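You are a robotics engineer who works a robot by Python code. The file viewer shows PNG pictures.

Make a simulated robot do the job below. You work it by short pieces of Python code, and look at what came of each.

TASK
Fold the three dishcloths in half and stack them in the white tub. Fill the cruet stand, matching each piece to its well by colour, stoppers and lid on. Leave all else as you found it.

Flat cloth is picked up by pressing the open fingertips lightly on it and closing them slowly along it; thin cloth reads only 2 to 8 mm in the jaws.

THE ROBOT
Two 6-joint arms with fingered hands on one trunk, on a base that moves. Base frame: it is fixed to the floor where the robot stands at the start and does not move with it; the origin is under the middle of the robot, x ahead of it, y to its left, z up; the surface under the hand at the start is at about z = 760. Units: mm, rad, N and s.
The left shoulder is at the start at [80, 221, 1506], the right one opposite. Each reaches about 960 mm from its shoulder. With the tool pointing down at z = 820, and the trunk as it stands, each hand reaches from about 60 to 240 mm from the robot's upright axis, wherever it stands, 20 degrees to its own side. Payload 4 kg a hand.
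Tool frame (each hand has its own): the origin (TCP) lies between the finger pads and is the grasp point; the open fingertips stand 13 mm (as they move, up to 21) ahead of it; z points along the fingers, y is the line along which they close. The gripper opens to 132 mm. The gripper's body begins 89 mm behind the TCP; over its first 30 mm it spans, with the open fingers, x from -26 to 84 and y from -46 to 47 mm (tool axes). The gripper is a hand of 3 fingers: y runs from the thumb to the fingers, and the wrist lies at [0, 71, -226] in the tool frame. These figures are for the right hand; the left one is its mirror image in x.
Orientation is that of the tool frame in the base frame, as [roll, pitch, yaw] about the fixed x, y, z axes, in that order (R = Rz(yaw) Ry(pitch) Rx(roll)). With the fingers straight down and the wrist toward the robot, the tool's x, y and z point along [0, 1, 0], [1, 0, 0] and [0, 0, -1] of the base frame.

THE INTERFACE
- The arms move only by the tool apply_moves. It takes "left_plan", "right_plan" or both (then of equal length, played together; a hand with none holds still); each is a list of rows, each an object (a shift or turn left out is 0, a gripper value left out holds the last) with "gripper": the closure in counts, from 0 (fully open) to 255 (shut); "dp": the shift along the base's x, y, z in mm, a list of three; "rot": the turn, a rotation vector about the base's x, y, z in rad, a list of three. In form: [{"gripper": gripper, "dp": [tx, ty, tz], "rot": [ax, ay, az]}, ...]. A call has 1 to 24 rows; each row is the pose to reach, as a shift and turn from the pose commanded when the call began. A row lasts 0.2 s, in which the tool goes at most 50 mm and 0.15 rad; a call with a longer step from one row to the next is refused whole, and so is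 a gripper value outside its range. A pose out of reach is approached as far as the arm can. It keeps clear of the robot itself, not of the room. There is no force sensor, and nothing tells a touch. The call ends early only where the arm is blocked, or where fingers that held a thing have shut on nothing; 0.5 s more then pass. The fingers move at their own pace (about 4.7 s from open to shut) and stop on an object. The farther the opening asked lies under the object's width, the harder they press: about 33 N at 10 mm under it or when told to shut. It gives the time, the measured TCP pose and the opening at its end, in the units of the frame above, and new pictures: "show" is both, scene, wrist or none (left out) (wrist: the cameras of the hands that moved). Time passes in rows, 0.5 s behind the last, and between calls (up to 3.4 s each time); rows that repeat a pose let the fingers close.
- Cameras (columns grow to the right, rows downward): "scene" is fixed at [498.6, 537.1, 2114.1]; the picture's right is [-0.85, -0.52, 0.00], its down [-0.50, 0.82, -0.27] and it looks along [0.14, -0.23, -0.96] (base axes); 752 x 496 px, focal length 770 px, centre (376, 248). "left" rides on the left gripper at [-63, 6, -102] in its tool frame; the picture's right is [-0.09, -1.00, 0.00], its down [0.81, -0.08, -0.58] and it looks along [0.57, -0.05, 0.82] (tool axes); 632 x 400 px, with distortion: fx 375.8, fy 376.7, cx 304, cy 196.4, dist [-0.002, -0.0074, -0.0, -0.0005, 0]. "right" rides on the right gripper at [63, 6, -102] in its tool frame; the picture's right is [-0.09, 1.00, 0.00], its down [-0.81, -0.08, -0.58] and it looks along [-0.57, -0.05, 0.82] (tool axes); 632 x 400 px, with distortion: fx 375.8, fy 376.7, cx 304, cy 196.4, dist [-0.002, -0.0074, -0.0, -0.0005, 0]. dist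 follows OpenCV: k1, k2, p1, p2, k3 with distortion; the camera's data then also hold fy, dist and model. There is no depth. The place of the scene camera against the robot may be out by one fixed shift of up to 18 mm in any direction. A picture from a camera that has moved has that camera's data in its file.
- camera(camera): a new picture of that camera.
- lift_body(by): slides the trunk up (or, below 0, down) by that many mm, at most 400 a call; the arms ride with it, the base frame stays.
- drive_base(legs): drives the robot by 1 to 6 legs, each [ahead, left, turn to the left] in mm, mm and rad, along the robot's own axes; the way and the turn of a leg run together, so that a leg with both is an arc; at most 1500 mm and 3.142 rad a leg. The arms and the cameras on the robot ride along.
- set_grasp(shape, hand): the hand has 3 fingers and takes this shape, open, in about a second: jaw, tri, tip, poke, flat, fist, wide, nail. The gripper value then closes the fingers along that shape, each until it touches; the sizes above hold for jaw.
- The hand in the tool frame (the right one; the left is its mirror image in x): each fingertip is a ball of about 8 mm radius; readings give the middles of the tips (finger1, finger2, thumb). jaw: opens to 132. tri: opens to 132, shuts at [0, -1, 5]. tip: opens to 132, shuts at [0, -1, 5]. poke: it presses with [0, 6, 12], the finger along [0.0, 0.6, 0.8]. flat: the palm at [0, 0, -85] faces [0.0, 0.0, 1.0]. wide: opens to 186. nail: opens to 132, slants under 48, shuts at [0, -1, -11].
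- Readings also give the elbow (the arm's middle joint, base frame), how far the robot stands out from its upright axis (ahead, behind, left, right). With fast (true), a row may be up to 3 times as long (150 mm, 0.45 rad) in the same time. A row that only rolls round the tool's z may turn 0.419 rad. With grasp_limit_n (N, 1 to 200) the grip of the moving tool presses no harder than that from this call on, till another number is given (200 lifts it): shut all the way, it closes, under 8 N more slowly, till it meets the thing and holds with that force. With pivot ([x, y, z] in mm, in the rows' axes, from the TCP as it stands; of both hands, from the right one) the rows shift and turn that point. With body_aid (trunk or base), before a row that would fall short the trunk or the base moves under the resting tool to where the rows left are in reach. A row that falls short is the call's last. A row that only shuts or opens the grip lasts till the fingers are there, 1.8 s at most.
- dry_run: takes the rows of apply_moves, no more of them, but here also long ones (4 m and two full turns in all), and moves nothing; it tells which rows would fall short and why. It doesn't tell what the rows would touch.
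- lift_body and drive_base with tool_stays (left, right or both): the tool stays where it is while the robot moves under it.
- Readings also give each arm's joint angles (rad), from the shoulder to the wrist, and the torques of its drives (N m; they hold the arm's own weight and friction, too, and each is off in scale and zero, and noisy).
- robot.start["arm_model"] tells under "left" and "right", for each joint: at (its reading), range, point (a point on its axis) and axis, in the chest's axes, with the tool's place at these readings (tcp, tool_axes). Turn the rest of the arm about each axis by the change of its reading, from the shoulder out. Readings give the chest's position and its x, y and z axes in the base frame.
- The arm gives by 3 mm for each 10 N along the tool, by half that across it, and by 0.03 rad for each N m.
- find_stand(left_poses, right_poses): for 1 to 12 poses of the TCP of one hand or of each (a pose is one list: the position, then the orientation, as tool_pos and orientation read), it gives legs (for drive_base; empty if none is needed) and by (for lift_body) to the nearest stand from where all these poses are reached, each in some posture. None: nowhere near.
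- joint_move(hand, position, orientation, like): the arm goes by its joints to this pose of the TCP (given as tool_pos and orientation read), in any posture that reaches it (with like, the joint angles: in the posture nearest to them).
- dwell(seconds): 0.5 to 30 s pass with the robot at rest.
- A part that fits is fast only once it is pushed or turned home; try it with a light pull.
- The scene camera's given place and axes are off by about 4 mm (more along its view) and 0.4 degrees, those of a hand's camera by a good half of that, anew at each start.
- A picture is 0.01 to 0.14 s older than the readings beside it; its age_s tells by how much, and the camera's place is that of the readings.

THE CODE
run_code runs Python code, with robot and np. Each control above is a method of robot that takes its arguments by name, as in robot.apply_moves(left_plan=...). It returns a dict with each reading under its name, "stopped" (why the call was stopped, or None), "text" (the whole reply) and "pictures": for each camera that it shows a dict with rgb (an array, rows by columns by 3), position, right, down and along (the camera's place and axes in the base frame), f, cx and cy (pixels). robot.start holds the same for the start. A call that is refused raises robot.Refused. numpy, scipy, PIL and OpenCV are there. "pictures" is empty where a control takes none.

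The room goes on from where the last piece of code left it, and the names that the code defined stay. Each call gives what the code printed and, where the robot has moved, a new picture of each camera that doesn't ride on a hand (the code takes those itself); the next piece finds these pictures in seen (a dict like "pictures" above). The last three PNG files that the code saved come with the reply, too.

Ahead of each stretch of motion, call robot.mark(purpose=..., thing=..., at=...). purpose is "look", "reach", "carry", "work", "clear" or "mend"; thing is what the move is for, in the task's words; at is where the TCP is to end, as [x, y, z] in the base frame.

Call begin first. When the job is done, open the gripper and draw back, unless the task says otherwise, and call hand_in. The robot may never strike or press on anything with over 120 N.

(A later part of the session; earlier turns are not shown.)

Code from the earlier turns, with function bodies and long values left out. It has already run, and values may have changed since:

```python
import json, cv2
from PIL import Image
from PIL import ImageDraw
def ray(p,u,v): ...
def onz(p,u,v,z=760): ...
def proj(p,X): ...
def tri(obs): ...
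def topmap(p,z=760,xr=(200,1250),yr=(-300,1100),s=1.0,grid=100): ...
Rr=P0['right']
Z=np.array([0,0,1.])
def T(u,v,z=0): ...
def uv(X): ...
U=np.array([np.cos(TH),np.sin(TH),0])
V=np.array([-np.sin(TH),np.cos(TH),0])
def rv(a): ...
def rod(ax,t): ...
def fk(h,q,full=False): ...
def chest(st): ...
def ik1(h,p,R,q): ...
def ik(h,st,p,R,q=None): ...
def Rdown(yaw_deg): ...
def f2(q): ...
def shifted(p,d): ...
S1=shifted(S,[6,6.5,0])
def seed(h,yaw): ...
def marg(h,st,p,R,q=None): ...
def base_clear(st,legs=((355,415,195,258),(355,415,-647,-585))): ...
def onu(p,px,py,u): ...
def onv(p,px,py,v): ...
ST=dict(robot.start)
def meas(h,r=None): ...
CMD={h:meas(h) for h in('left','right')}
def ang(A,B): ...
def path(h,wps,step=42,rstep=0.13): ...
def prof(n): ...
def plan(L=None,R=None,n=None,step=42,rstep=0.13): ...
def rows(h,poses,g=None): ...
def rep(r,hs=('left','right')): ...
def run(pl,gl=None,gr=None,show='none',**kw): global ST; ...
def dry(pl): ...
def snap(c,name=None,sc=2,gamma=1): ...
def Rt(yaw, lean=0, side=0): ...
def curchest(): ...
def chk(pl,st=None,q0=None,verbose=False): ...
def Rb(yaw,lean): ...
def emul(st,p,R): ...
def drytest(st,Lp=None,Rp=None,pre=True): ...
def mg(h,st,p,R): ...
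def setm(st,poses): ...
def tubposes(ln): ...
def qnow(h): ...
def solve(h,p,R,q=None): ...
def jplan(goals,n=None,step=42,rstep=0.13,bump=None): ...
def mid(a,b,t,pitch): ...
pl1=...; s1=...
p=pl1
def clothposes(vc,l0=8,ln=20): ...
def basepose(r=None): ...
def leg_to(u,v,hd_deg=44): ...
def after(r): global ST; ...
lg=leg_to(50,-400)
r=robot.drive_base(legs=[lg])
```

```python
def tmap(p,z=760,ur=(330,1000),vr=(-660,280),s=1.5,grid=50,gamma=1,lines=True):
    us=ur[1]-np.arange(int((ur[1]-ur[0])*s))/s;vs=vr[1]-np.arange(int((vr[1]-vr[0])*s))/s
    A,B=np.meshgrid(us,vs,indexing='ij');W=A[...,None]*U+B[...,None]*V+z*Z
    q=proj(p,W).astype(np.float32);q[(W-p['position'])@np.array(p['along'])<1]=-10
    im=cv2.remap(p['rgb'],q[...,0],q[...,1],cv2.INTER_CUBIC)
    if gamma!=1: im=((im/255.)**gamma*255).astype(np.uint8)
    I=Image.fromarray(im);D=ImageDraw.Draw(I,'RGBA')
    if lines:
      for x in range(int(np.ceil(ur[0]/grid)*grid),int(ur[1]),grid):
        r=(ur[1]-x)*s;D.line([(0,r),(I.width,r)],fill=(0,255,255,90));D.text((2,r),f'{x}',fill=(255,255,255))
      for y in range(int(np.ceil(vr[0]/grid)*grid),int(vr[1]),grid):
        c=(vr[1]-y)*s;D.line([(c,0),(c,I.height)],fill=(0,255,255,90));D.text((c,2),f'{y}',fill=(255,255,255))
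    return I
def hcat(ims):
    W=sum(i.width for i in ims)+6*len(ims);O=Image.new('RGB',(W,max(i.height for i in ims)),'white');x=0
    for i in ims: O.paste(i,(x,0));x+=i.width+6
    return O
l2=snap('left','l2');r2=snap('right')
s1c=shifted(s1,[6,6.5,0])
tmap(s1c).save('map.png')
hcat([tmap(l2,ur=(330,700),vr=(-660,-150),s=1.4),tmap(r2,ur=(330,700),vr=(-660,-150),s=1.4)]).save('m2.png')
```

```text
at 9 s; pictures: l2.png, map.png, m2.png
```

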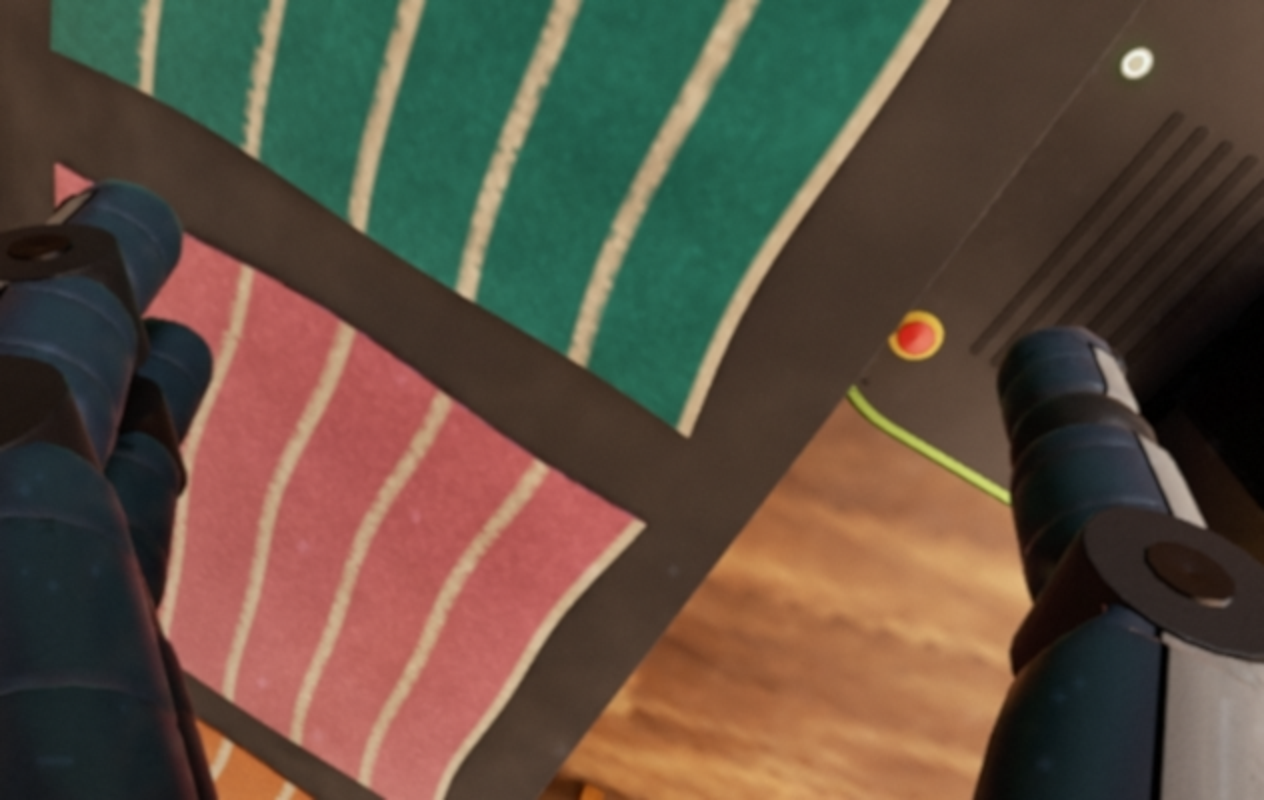

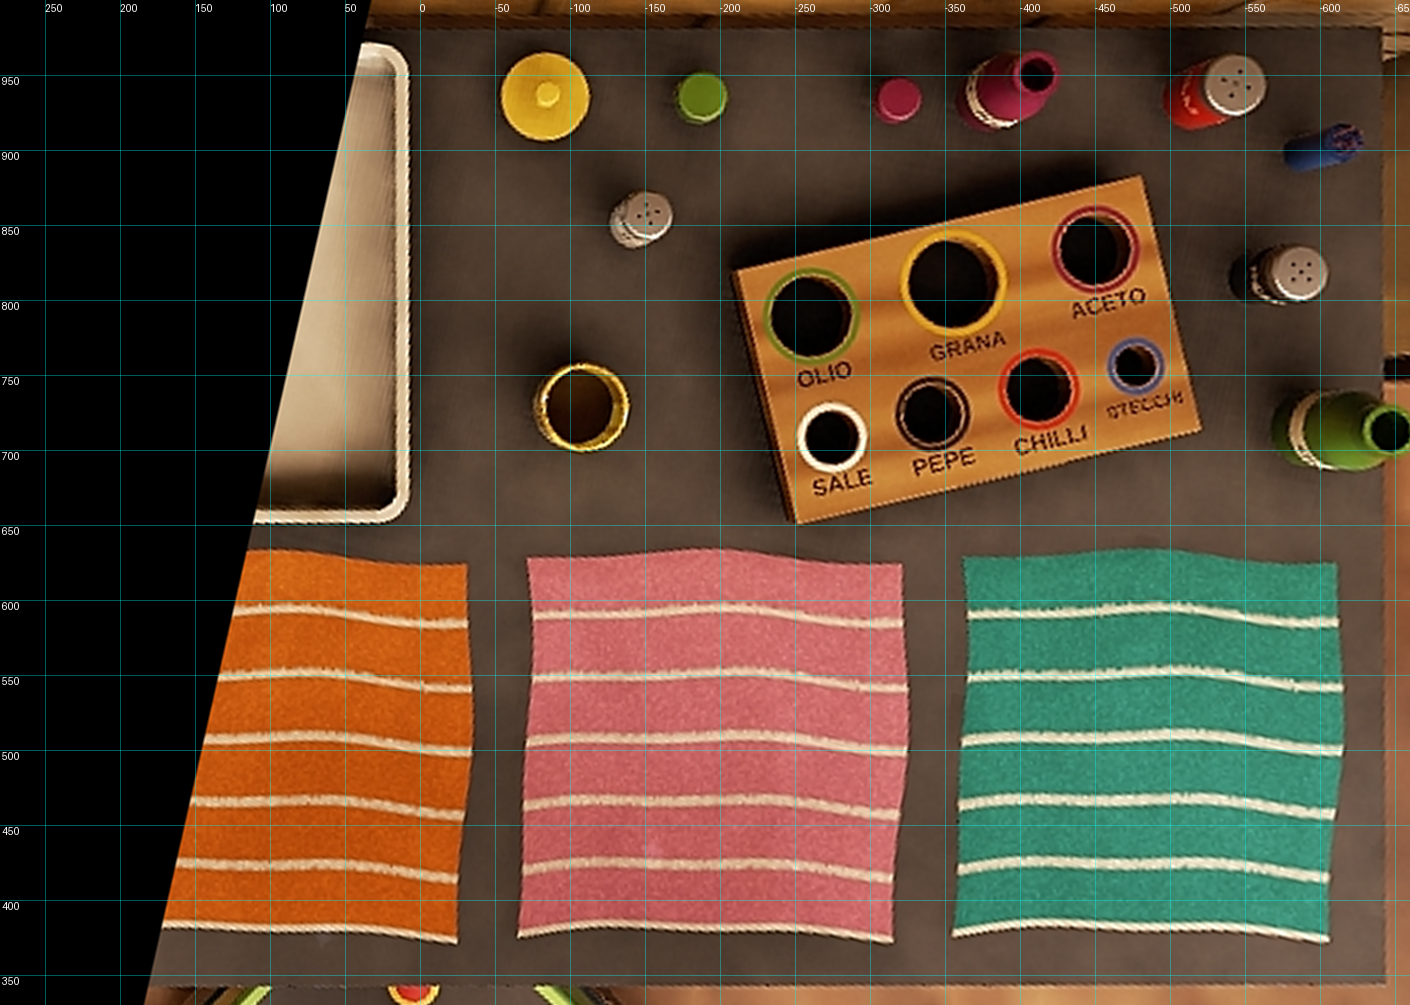

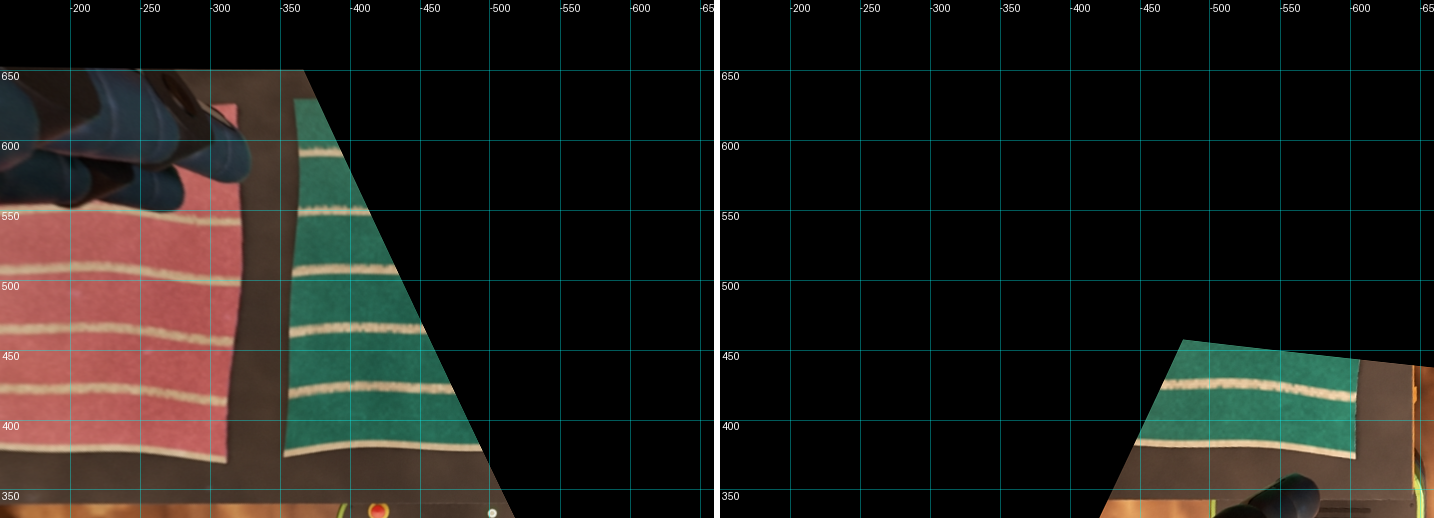

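```python
RLp=Rt(88,6,1.6);RRp=Rt(-92,6,-1.6)
tipsl=np.array([[-12,37.1,5.4],[11.8,37.1,5.5],[0,-38.4,4.5]])
print('tips z',(RLp@tipsl.T)[2],(RRp@tipsl.T)[2])
pl=plan(L=[(T(500,-440,895),Rt(58,16,4)),(T(593,-487,912),RLp)],R=[(T(385,-580,900),None),(T(420,-480,912),RRp)])
chk(pl);r=dry(pl)
if 'every row is in reach' in r['text']:
    robot.mark(purpose='reach',thing='teal dishcloth',at=[float(x) for x in T(593,-487,775)])
    run(pl,gl=140)
    after(robot.lift_body(by=-96))
    l3=snap('left','l3');r3=snap('right','r3');print(ST['left_fingertips'],ST['right_fingertips'])
```

```text
tips z [-3.  -5.5 -5.7] [-5.7 -3.3 -5.4]
left 11 bad [] qmin [-0.63 -0.08 1.26 0.41 -1.72 1.05] qmax [-0.46 0.34 1.70 0.59 -1.25 1.89] end [-0.46 0.34 1.26 0.59 -1.25 1.89] maxstep 0.10
    elbow end [ 267.9 -263.8 1165.8] zmin 1130 vmax -193 wrist end [ 571.9 -422.7 1138.5] umax 572 vmax -395
right 11 bad [] qmin [-0.32 -0.41 1.94 0.61 -1.66 1.22] qmax [0.32 -0.25 2.03 0.71 -1.39 1.85] end [-0.32 -0.25 1.94 0.61 -1.39 1.85] maxstep 0.08
    elbow end [  65.8 -647.4 1132.6] zmin 1133 vmax -597 wrist end [ 394.1 -544.4 1138. ] umax 394 vmax -544
11 rows: every row is in reach
left fingertips at the last pose, as now bent (base frame): [[724.0, 125.0, 911.0], [706.0, 109.0, 909.0], [815.0, 6.0, 906.0]]
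right fingertips at the last pose, as now bent (base frame): [[669.0, -72.0, 910.0], [651.0, -89.0, 907.0], [609.0, -24.0, 907.0]]
t 11.3 stopped None chest [  46.1 -406.5 1506. ]
  left uvz [ 592.2 -486.3  912.4] err [-0.8  0.7  0.4] 0.002 w 59.9 q [-0.47 0.33 1.28 0.58 -1.25 1.90] tau [-0.62 17.79 5.74 0.26 0.35 -0.09]
  right uvz [ 419.6 -479.3  912.1] err [-0.4  0.7  0.1] 0.005 w 59.6 q [-0.32 -0.26 1.96 0.61 -1.38 1.85] tau [1.81 4.54 5.49 0.21 0.31 -0.13]
t 13.1 stopped None chest [  46.  -406.4 1410.2]
  left uvz [ 592.3 -486.3  816.4] err [0. 0. 0.] 0.000 w 59.9 q [-0.47 0.33 1.28 0.58 -1.25 1.90] tau [-1.02 18.97 5.48 0.27 0.36 -0.12]
  right uvz [ 419.5 -479.5  816.7] err [0. 0. 0.] 0.000 w 59.6 q [-0.32 -0.26 1.96 0.61 -1.38 1.85] tau [1.18 3.93 5.58 0.22 0.39 -0.16]
  base [  43.5 -406.4 1410.2] hd 43.02 [315.6, -260.8, 0.752]
[[-11.5, 38.1, 3.7], [11.9, 38.2, 4.9], [-0.2, -38.3, 4.1]] [[11.6, 37.1, 5.4], [-11.9, 37.1, 5.7], [0.0, -38.4, 4.5]]
at 13 s; pictures: scene, l3.png, r3.png
```

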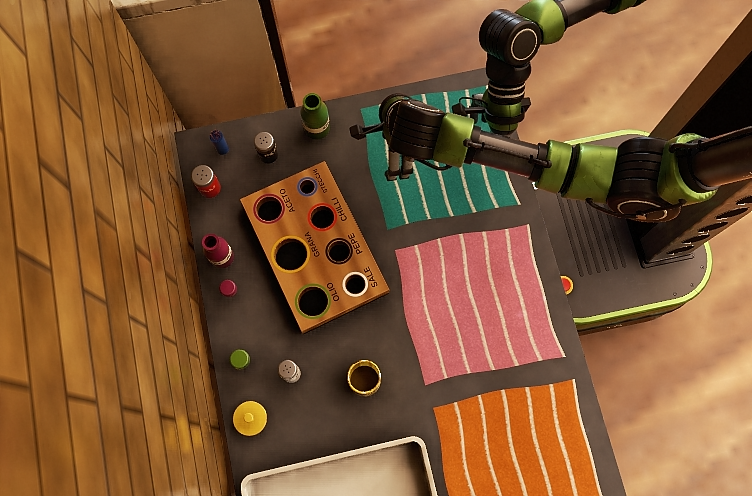

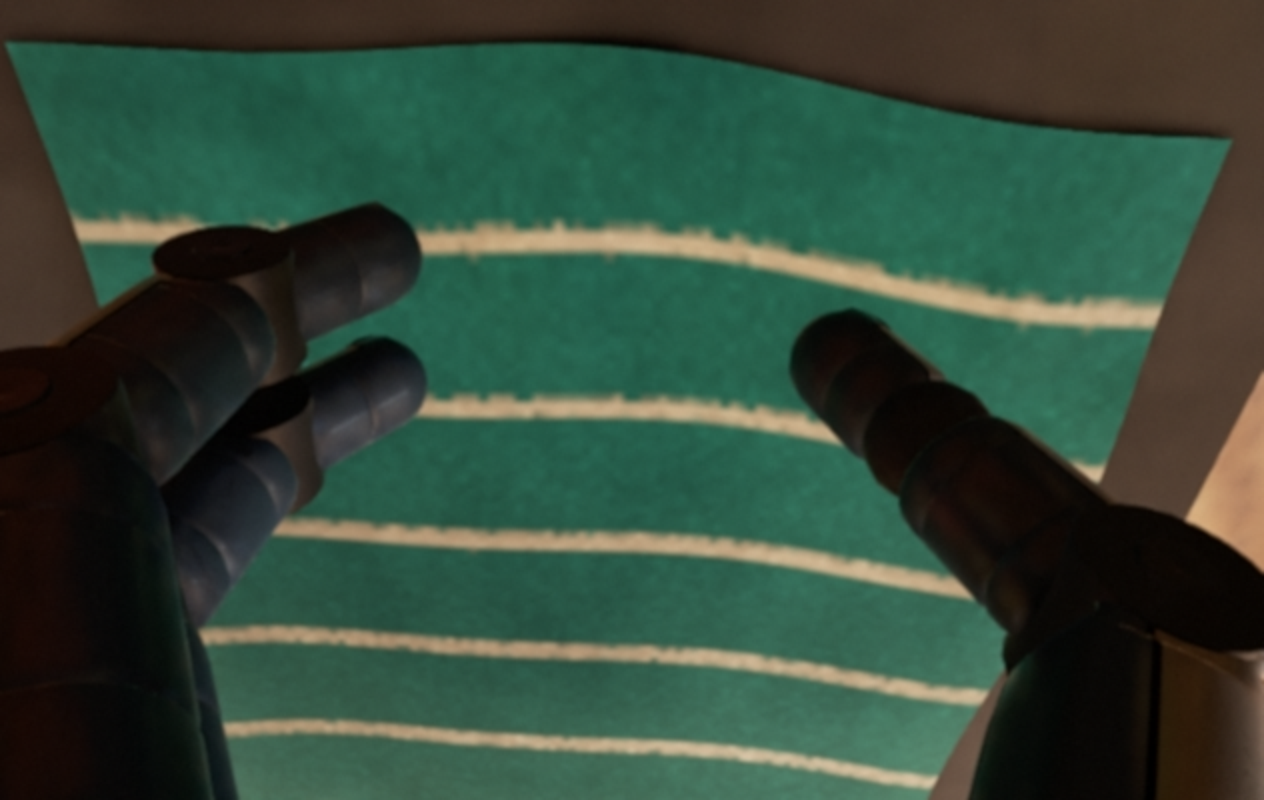

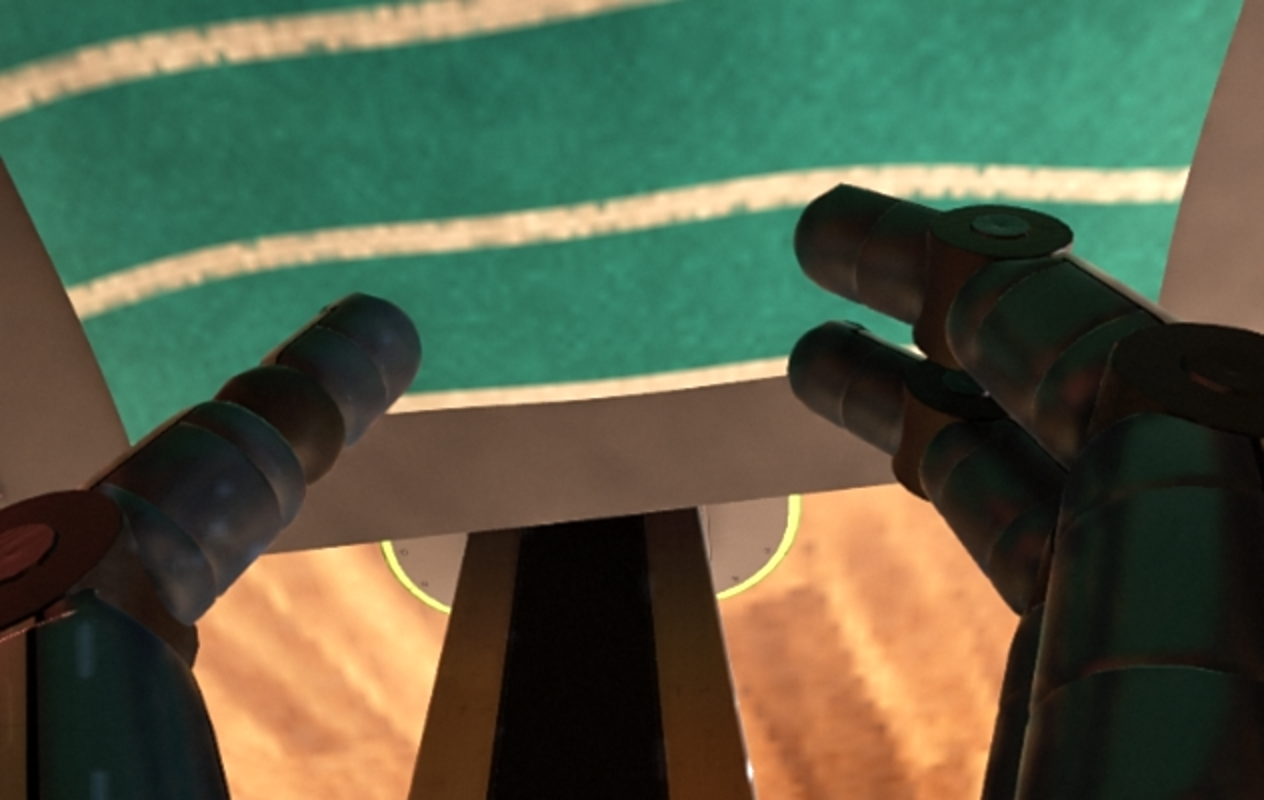

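```python
X,e=tri([(l3,3,20.5),(l2,25.5,24.5)]);print('FL',uv(X),e)
for z in(760,763):
    a,b=uv(onz(l3,37,115,z)),uv(onz(l3,582,157,z));c,d=uv(onz(r3,37,151,z)),uv(onz(r3,592,92,z))
    print(z,a,b,(a+b)/2,a[1]-b[1],'|',c,d,(c+d)/2,c[1]-d[1])
print('scene',uv(onz(s1c,387,229)),uv(onz(s1c,361,109)))
print('teal NL',uv(tri([(l2,344.5,218.5),(Rr,259,79)])[0]),tri([(l2,344.5,218.5),(Rr,259,79)])[1])
```

```text
FL [ 627.2 -360.7  761.4] [0.4, 0.4]
760 [ 587.7 -363.   760. ] [ 583.1 -616.3  760. ] [ 585.4 -489.6  760. ] 253.27070173630648 | [ 421.1 -355.1  760. ] [ 415.1 -609.2  760. ] [ 418.1 -482.1  760. ] 254.09427805470034
763 [ 588.8 -365.2  763. ] [ 584.2 -613.9  763. ] [ 586.5 -489.5  763. ] 248.67691633601078 | [ 422.  -357.4  763. ] [ 416.1 -606.9  763. ] [ 419.  -482.2  763. ] 249.49667350606296
scene [ 628.8 -362.2  760. ] [ 623.3 -608.9  760. ]
teal NL [ 374.7 -353.7  760.9] [1.3, 1.3]
at 13 s; pictures: none, as the robot has not moved
```

```python
pl=plan(L=[(T(593,-488.5,774),RLp)],R=[(T(420,-481.5,774),RRp)],n=5)
r=run(pl);print(r['left_fingertips'],r['right_fingertips'])
l4=snap('left','l4');r4=snap('right','r4')
```

```text
t 14.4 stopped None chest [  45.5 -406.3 1410.4]
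  left uvz [ 593.3 -488.5  775.2] err [ 0.3 -0.   1.2] 0.005 w 59.6 q [-0.47 0.35 1.13 0.61 -1.14 1.83] tau [-0.98 16.96 4.93 0.28 0.09 -0.07]
  right uvz [ 419.9 -481.1  775.6] err [-0.1  0.4  1.6] 0.003 w 59.6 q [-0.31 -0.26 1.83 0.62 -1.29 1.77] tau [1.89 3.59 4.06 0.05 0.37 -0.17]
[[-11.5, 38.1, 3.7], [11.9, 38.2, 4.9], [-0.2, -38.3, 4.1]] [[11.6, 37.1, 5.4], [-12.5, 37.6, 5.5], [0.0, -38.4, 4.5]]
at 14 s; pictures: scene, l4.png, r4.png
```

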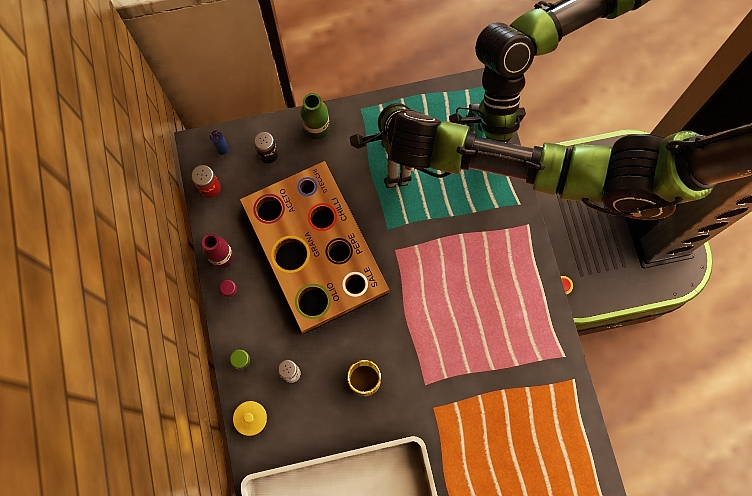

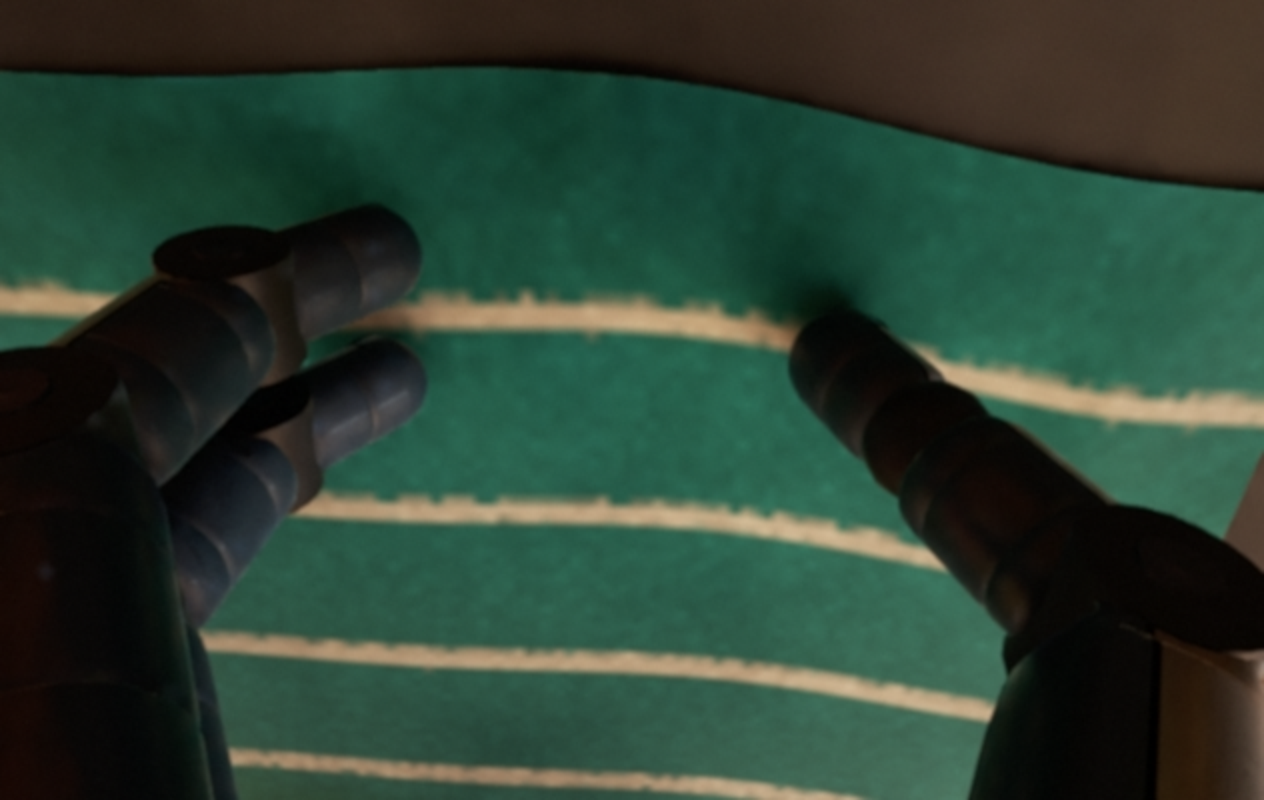

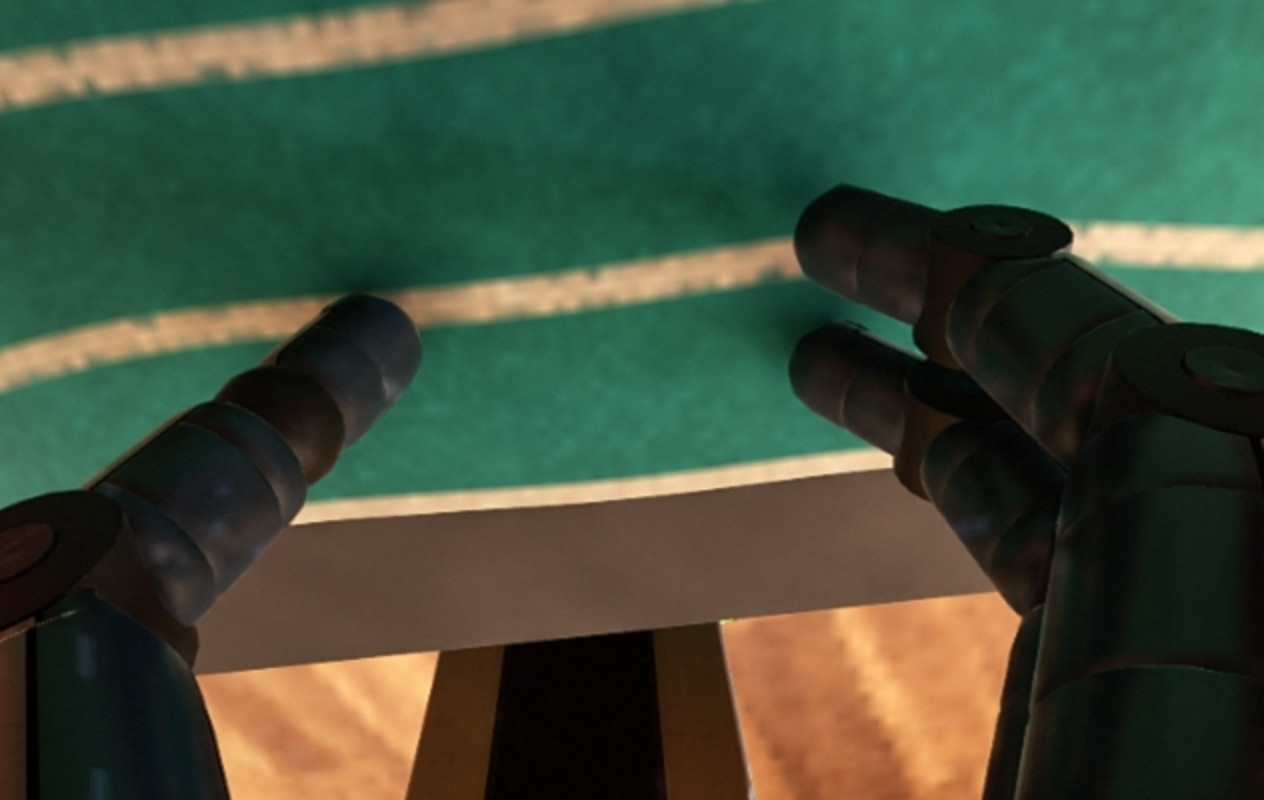

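```python
robot.mark(purpose='work',thing='teal dishcloth (pinch the fold line)',at=[float(x) for x in T(593,-488.5,774)])
gs=list(np.linspace(140,228,9)[1:])+[255,255]
pl=plan(L=[(T(593,-488.5,773.3),RLp)],R=[(T(420,-481.5,773.5),RRp)],n=len(gs))
pl={h:[ps[-1]]*len(gs) for h,ps in pl.items()}
r=run(pl,gl=gs,gr=gs);print(r['left_fingertips'],r['right_fingertips'])
l4=snap('left','l4',gamma=.7);r4=snap('right','r4',gamma=.7)
```

```text
clock: 18.3
left_tool_pos: [765.9, 60.4, 775.0]
left_orientation: [3.11, 0.105, -2.407]
left_gripper_width: 31.8
left_shape: jaw
left_fingertips: [[-12.1, 23.2, 5.3], [11.2, 25.1, 5.1], [0.6, -23.8, 4.0]]
left_joint angles: [-0.476, 0.353, 0.0, 1.126, 0.607, -1.138, 1.829]
left_joint torques: [-1.23, 16.77, -0.51, 5.12, 0.18, 0.11, -0.01]
left_elbow: [380.0, -1.0, 1072.0]
right_tool_pos: [636.6, -53.9, 776.0]
right_orientation: [3.115, -0.105, 0.734]
right_gripper_width: 32.2
right_shape: jaw
right_fingertips: [[11.9, 23.1, 5.3], [-11.9, 23.9, 5.3], [0.0, -25.3, 3.3]]
right_joint angles: [-0.312, -0.251, 0.0, 1.831, 0.625, -1.295, 1.777]
right_joint torques: [1.84, 3.58, 1.14, 4.51, -0.04, 0.21, -0.1]
right_elbow: [495.0, -418.0, 1038.0]
left joints allow a turn about the tool's z of: [1.571, -0.873]
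right joints allow a turn about the tool's z of: [0.873, -1.222]
trunk travel left (down, up): [-663.0, 177.0]
robot x, y, heading: [315.6, -260.8, 0.752]
stands out: [630.0, 290.0, 320.0, 310.0]
chest position: [314.8, -260.6, 1410.2]
chest axes: [[0.7311, 0.6823, -0.0013], [-0.6823, 0.7311, 0.0003], [0.0011, 0.0007, 1.0]]
stopped in row 5 (left hand): the held thing left the tool; the commanded pose is now the measured one
t 18.3 stopped stopped in row 5 (left hand): the held thing left the tool; the commanded pose is now the measured one chest [  45.4 -406.1 1410.2]
  left uvz [ 592.9 -488.6  775. ] err [-0.1 -0.1  1.7] 0.005 w 31.8 q [-0.48 0.35 1.13 0.61 -1.14 1.83] tau [-1.23 16.77 5.12 0.18 0.11 -0.01]
  right uvz [ 420.5 -481.   776. ] err [0.5 0.5 2.5] 0.003 w 32.2 q [-0.31 -0.25 1.83 0.62 -1.29 1.78] tau [1.84 3.58 4.51 -0.04 0.21 -0.10]
Traceback (most recent call last):
  File "code21", line 6, in <module>
    r=run(pl,gl=gs,gr=gs);print(r['left_fingertips'],r['right_fingertips'])
  File "code8", line 58, in run
    raise RuntimeError('stopped')
RuntimeError: stopped
at 18 s; pictures: scene
```

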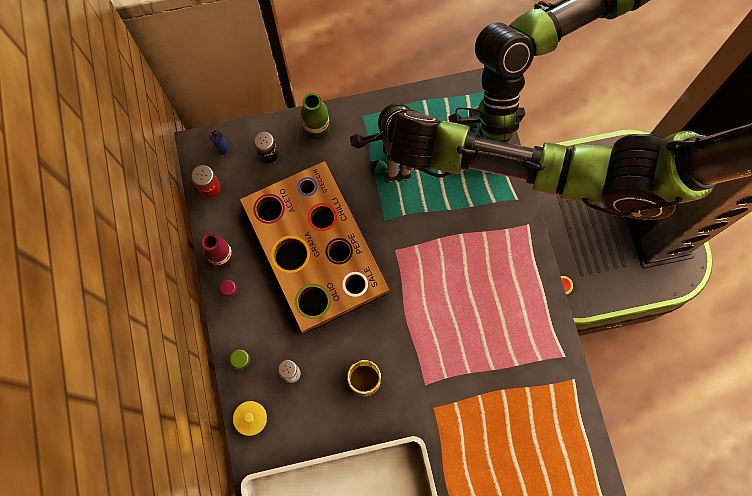

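```python
l4=snap('left','l4',gamma=.7);r4=snap('right','r4',gamma=.7)
```

```text
at 19 s; pictures: l4.png, r4.png
```

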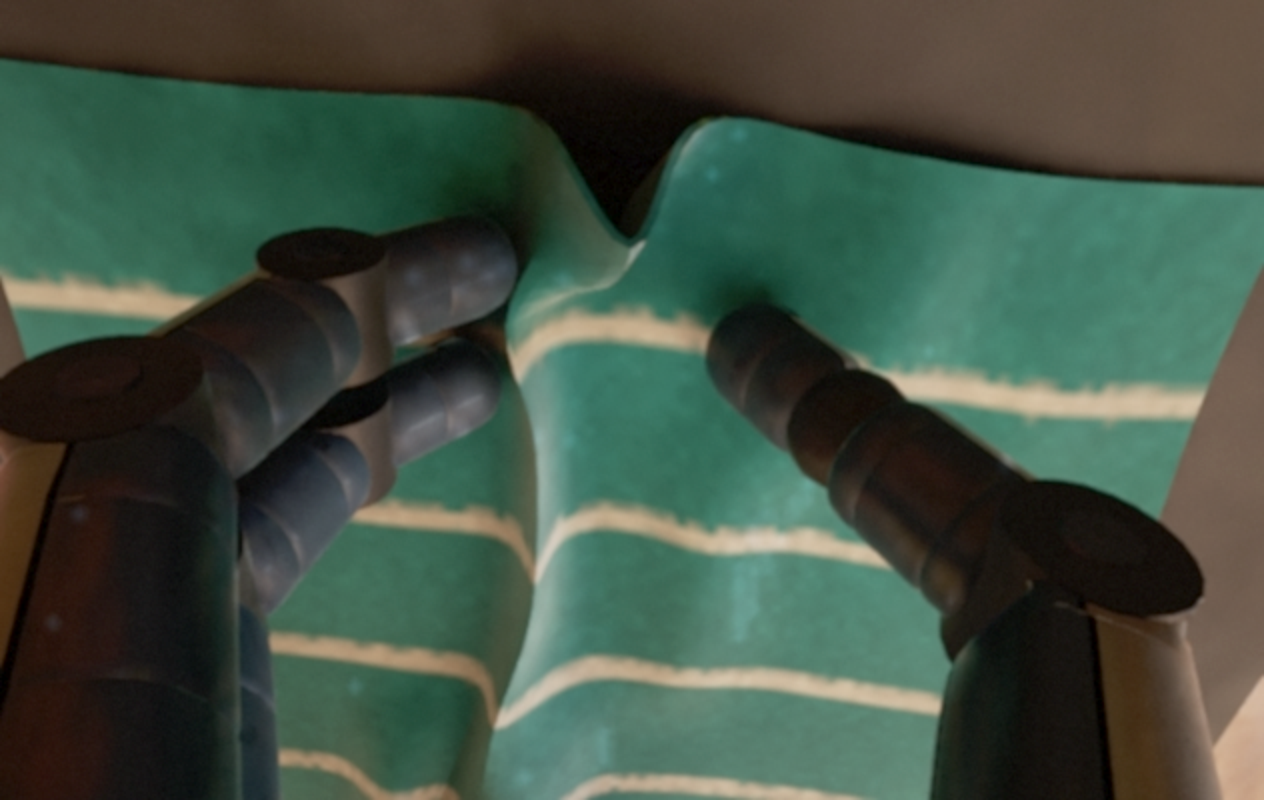

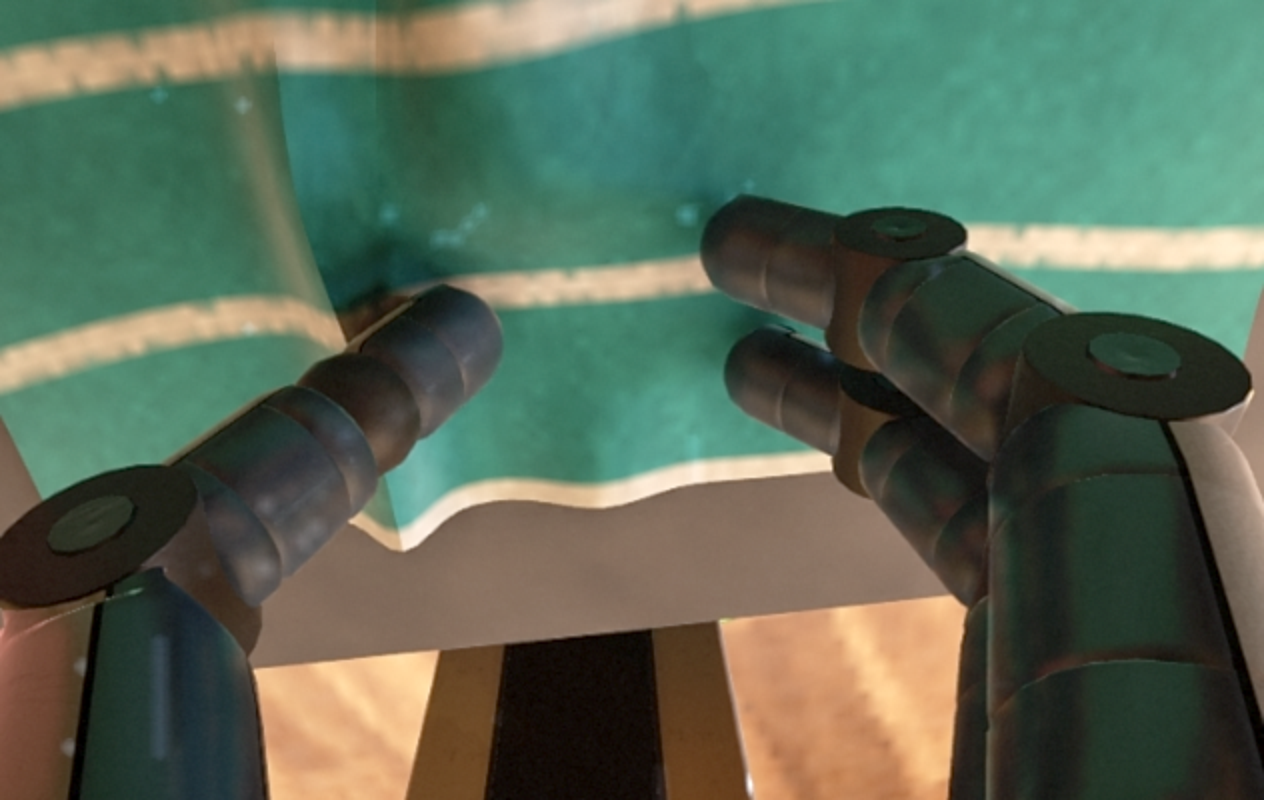

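```python
def scn():
    return shifted(snap('scene'),[6,6.5,0])
s2=scn()
kw=dict(z=762,ur=(340,660),vr=(-640,-330),s=1.5,grid=20,gamma=.7)
hcat([tmap(s2,**kw),tmap(l4,**kw),tmap(r4,**kw)]).save('m2.png')
print('left cam edges',uv(onz(l4,2,145,762.5)),uv(onz(l4,602,201,762.5)))
print('right cam edges',uv(onz(r4,0,205,762.5)),uv(onz(r4,18,247,762.5)),uv(onz(r4,630,148,762.5)),uv(onz(r4,620,210,762.5)))
print('ridge feet',uv(onz(r4,135,152,762.5)),uv(onz(r4,215,140,762.5)),'apex',uv(onz(r4,172,168,775)),uv(onz(r4,200,272,775)))
for h in CMD: print(uv(meas(h)[0]),uv(meas(h)[0]+np.array(ST[h+'_fingertips'])@meas(h)[1].T))
```

```text
left cam edges [ 590.7 -381.8  762.5] [ 584.3 -598.4  762.5]
right cam edges [ 416.4 -366.5  762.5] [ 397.3 -363.7  762.5] [ 408.1 -597.1  762.5] [ 381.7 -600.7  762.5]
ridge feet [ 430.  -423.6  762.5] [ 430.6 -452.1  762.5] apex [ 427.4 -439.7  775. ] [ 384.7 -437.5  775. ]
[ 592.9 -488.6  775. ] [[ 606.2 -465.7  771.7]
 [ 583.1 -463.   769.5]
 [ 592.  -512.2  770.2]]
[ 420.5 -481.   776. ] [[ 432.  -504.6  772.6]
 [ 408.3 -504.6  770.1]
 [ 421.8 -455.8  772.1]]
at 19 s; pictures: m2.png
```

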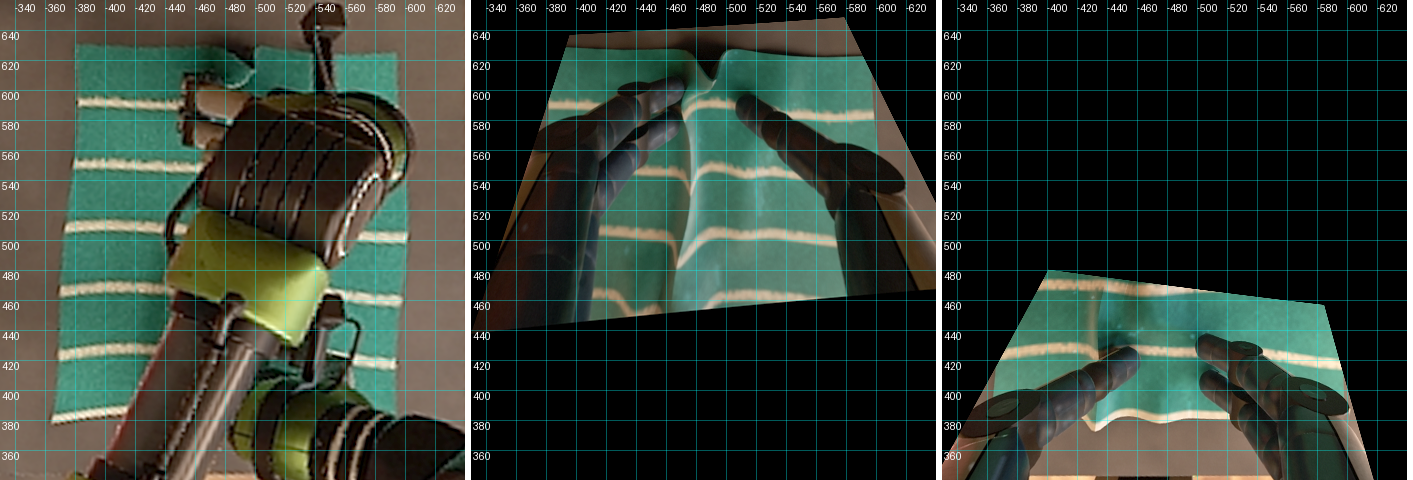

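```python
def tipz(h): p,R=meas(h);return uv(p+np.array(ST[h+'_fingertips'])@R.T)
robot.mark(purpose='mend',thing='teal dishcloth (smooth the stray ridge)',at=[float(x) for x in T(420,-491.5,775)])
Ra=Rt(-92,3,2.0)
pl=plan(L=[(T(593,-488.5,773.5),RLp)],R=[(T(420,-481.5,774.5),Ra),(T(420,-491.5,774.5),Ra)],n=6)
pl['right']=[(T(420,v,774.3),Ra) for v in(-481.5,-484,-486.5,-489,-491.5,-491.5)]
pl['left']=[pl['left'][-1]]*6
r=run(pl,gr=[None,185,176,167,158,None]);print(tipz('left'),tipz('right'))
l4=snap('left','l4',gamma=.7);r4=snap('right','r4',gamma=.7)
```

```text
t 20.5 stopped None chest [  44.6 -405.4 1410.3]
  left uvz [ 593.  -489.1  775.1] err [-0.  -0.6  1.6] 0.006 w 31.4 q [-0.47 0.36 1.12 0.61 -1.14 1.82] tau [-0.66 16.61 4.38 -0.24 0.38 -0.16]
  right uvz [ 420.1 -489.1  776.3] err [0.1 2.4 2. ] 0.004 w 50.0 q [-0.23 -0.24 1.81 0.71 -1.37 1.72] tau [2.41 1.57 2.80 -0.85 0.00 -0.18]
[[ 606.3 -466.2  771.7]
 [ 582.  -464.8  769.7]
 [ 592.6 -513.8  770.5]] [[ 431.1 -523.4  770.2]
 [ 406.8 -520.2  770.2]
 [ 421.  -454.5  773.4]]
at 20 s; pictures: scene, l4.png, r4.png
```

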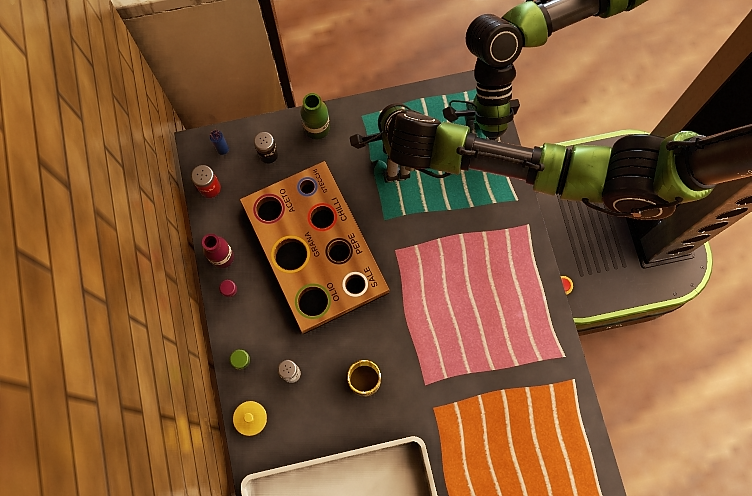

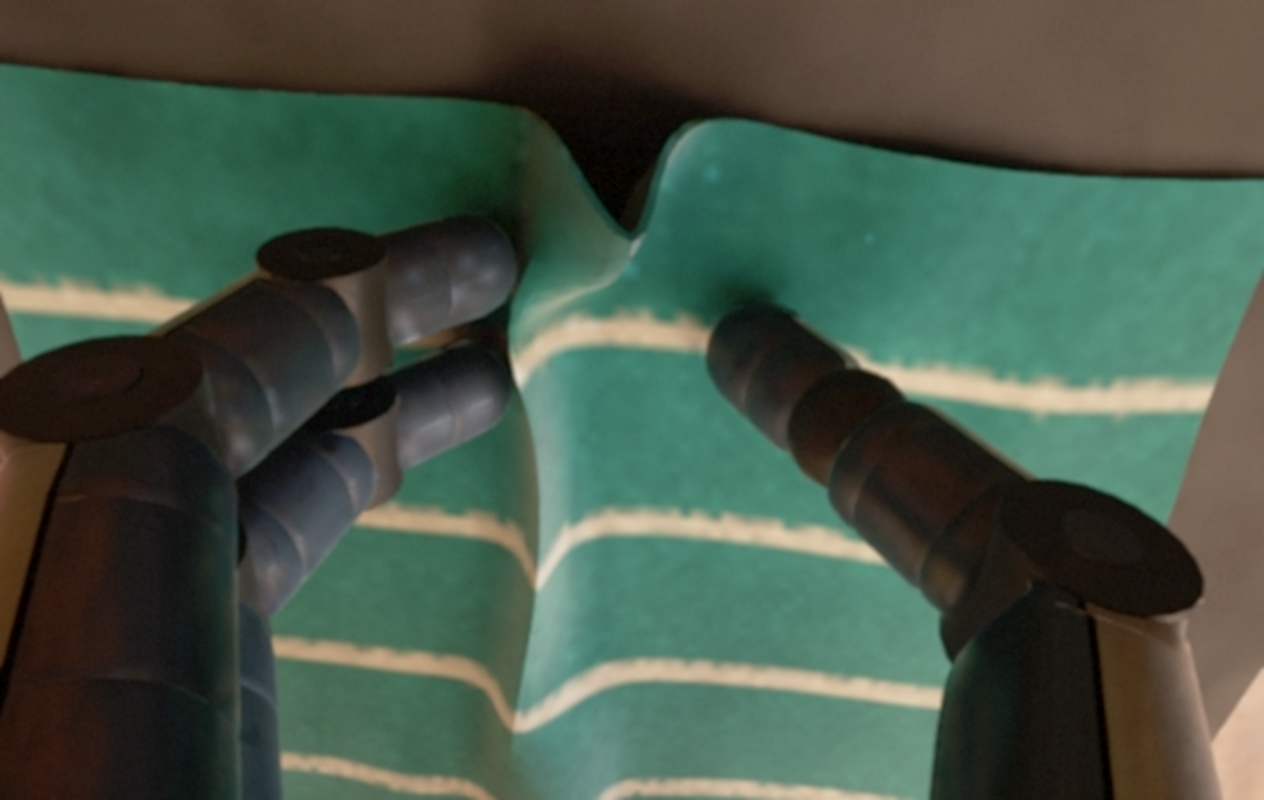

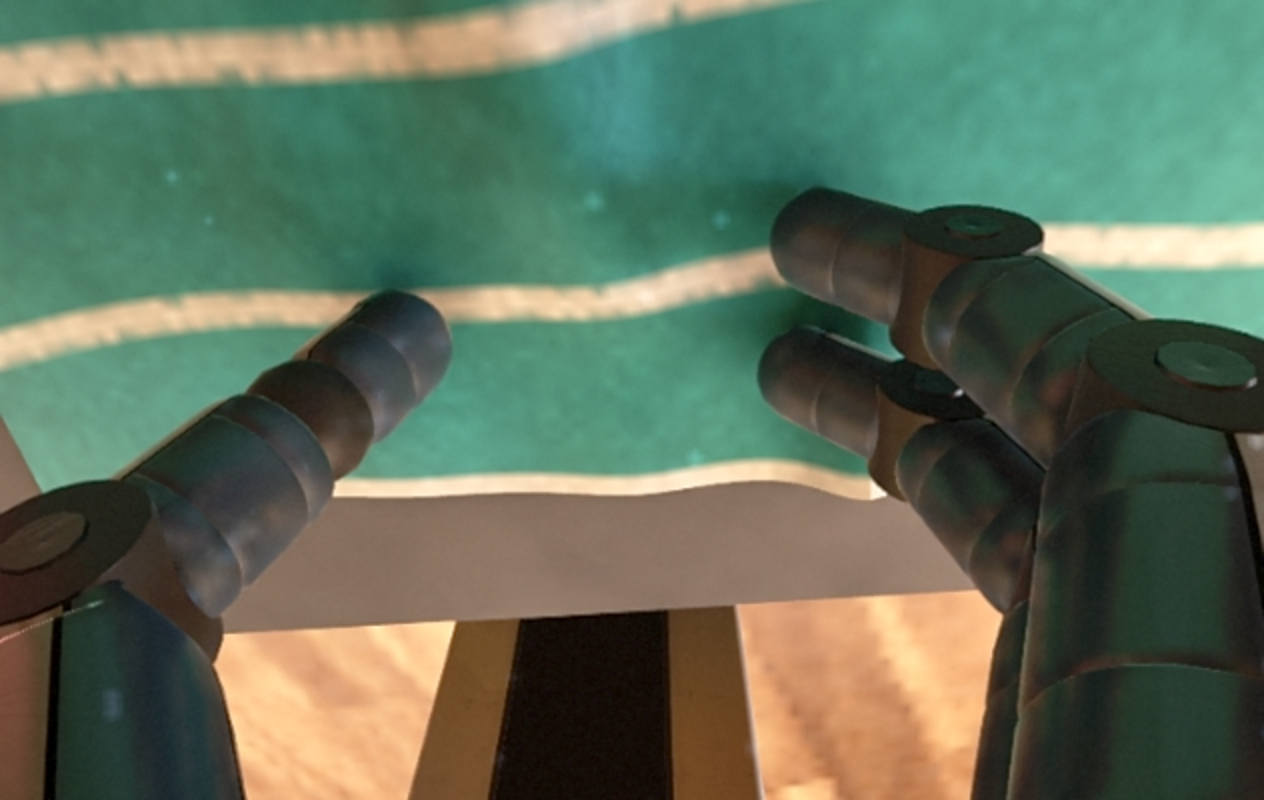

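```python
print('left edge',uv(onz(r4,0,205,762.5)),uv(onz(r4,18,240,762.5)),'right edge',uv(onz(r4,631,225,762.5)))
robot.mark(purpose='work',thing='teal dishcloth (pinch the fold line)',at=[float(x) for x in T(420,-490,774)])
gR=[158,158,169,180,191,202,213,224,255,255,255,255]
gL=[None,None,None,None,None,205,215,226,255,255,255,255]
sR=[0,-1.6,-1.7,-2,-2.4,-2.8,-3.1,-3.2,-3.2,-3.2,-3.2,-3.2]
pl={'right':[(T(420,-489.5,773.5 if i==0 else 772.3),Rt(-92,3,s)) for i,s in enumerate(sR)],
    'left':[(T(593,-488.5,772.3),Rt(88,max(6-i,4),2.4)) for i in range(len(sR))]}
try: r=run(pl,gl=gL,gr=gR)
except RuntimeError: pass
print(tipz('left'),tipz('right'))
l4=snap('left','l4',gamma=.7);r4=snap('right','r4',gamma=.7)
```

```text
left edge [ 411.5 -365.2  762.5] [ 393.9 -362.9  762.5] right edge [ 377.1 -609.   762.5]
t 24.4 stopped None chest [  45.5 -406.6 1410.2]
  right uvz [ 420.6 -489.5  773.6] err [ 0.6 -0.   1.3] 0.007 w 10.0 q [-0.29 -0.23 1.81 0.61 -1.35 1.79] tau [-0.18 1.35 3.10 0.40 -0.03 0.01]
  left uvz [ 593.2 -488.7  772.6] err [ 0.2 -0.2  0.3] 0.003 w 8.9 q [-0.47 0.39 1.07 0.61 -1.16 1.84] tau [-1.29 18.63 5.31 0.27 0.42 -0.14]
[[ 605.5 -483.3  770.9]
 [ 581.5 -482.9  770.5]
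 [ 593.3 -492.   774.6]] [[ 433.4 -487.4  771.9]
 [ 409.2 -487.3  771.6]
 [ 420.9 -475.2  772.9]]
at 24 s; pictures: scene, l4.png, r4.png
```

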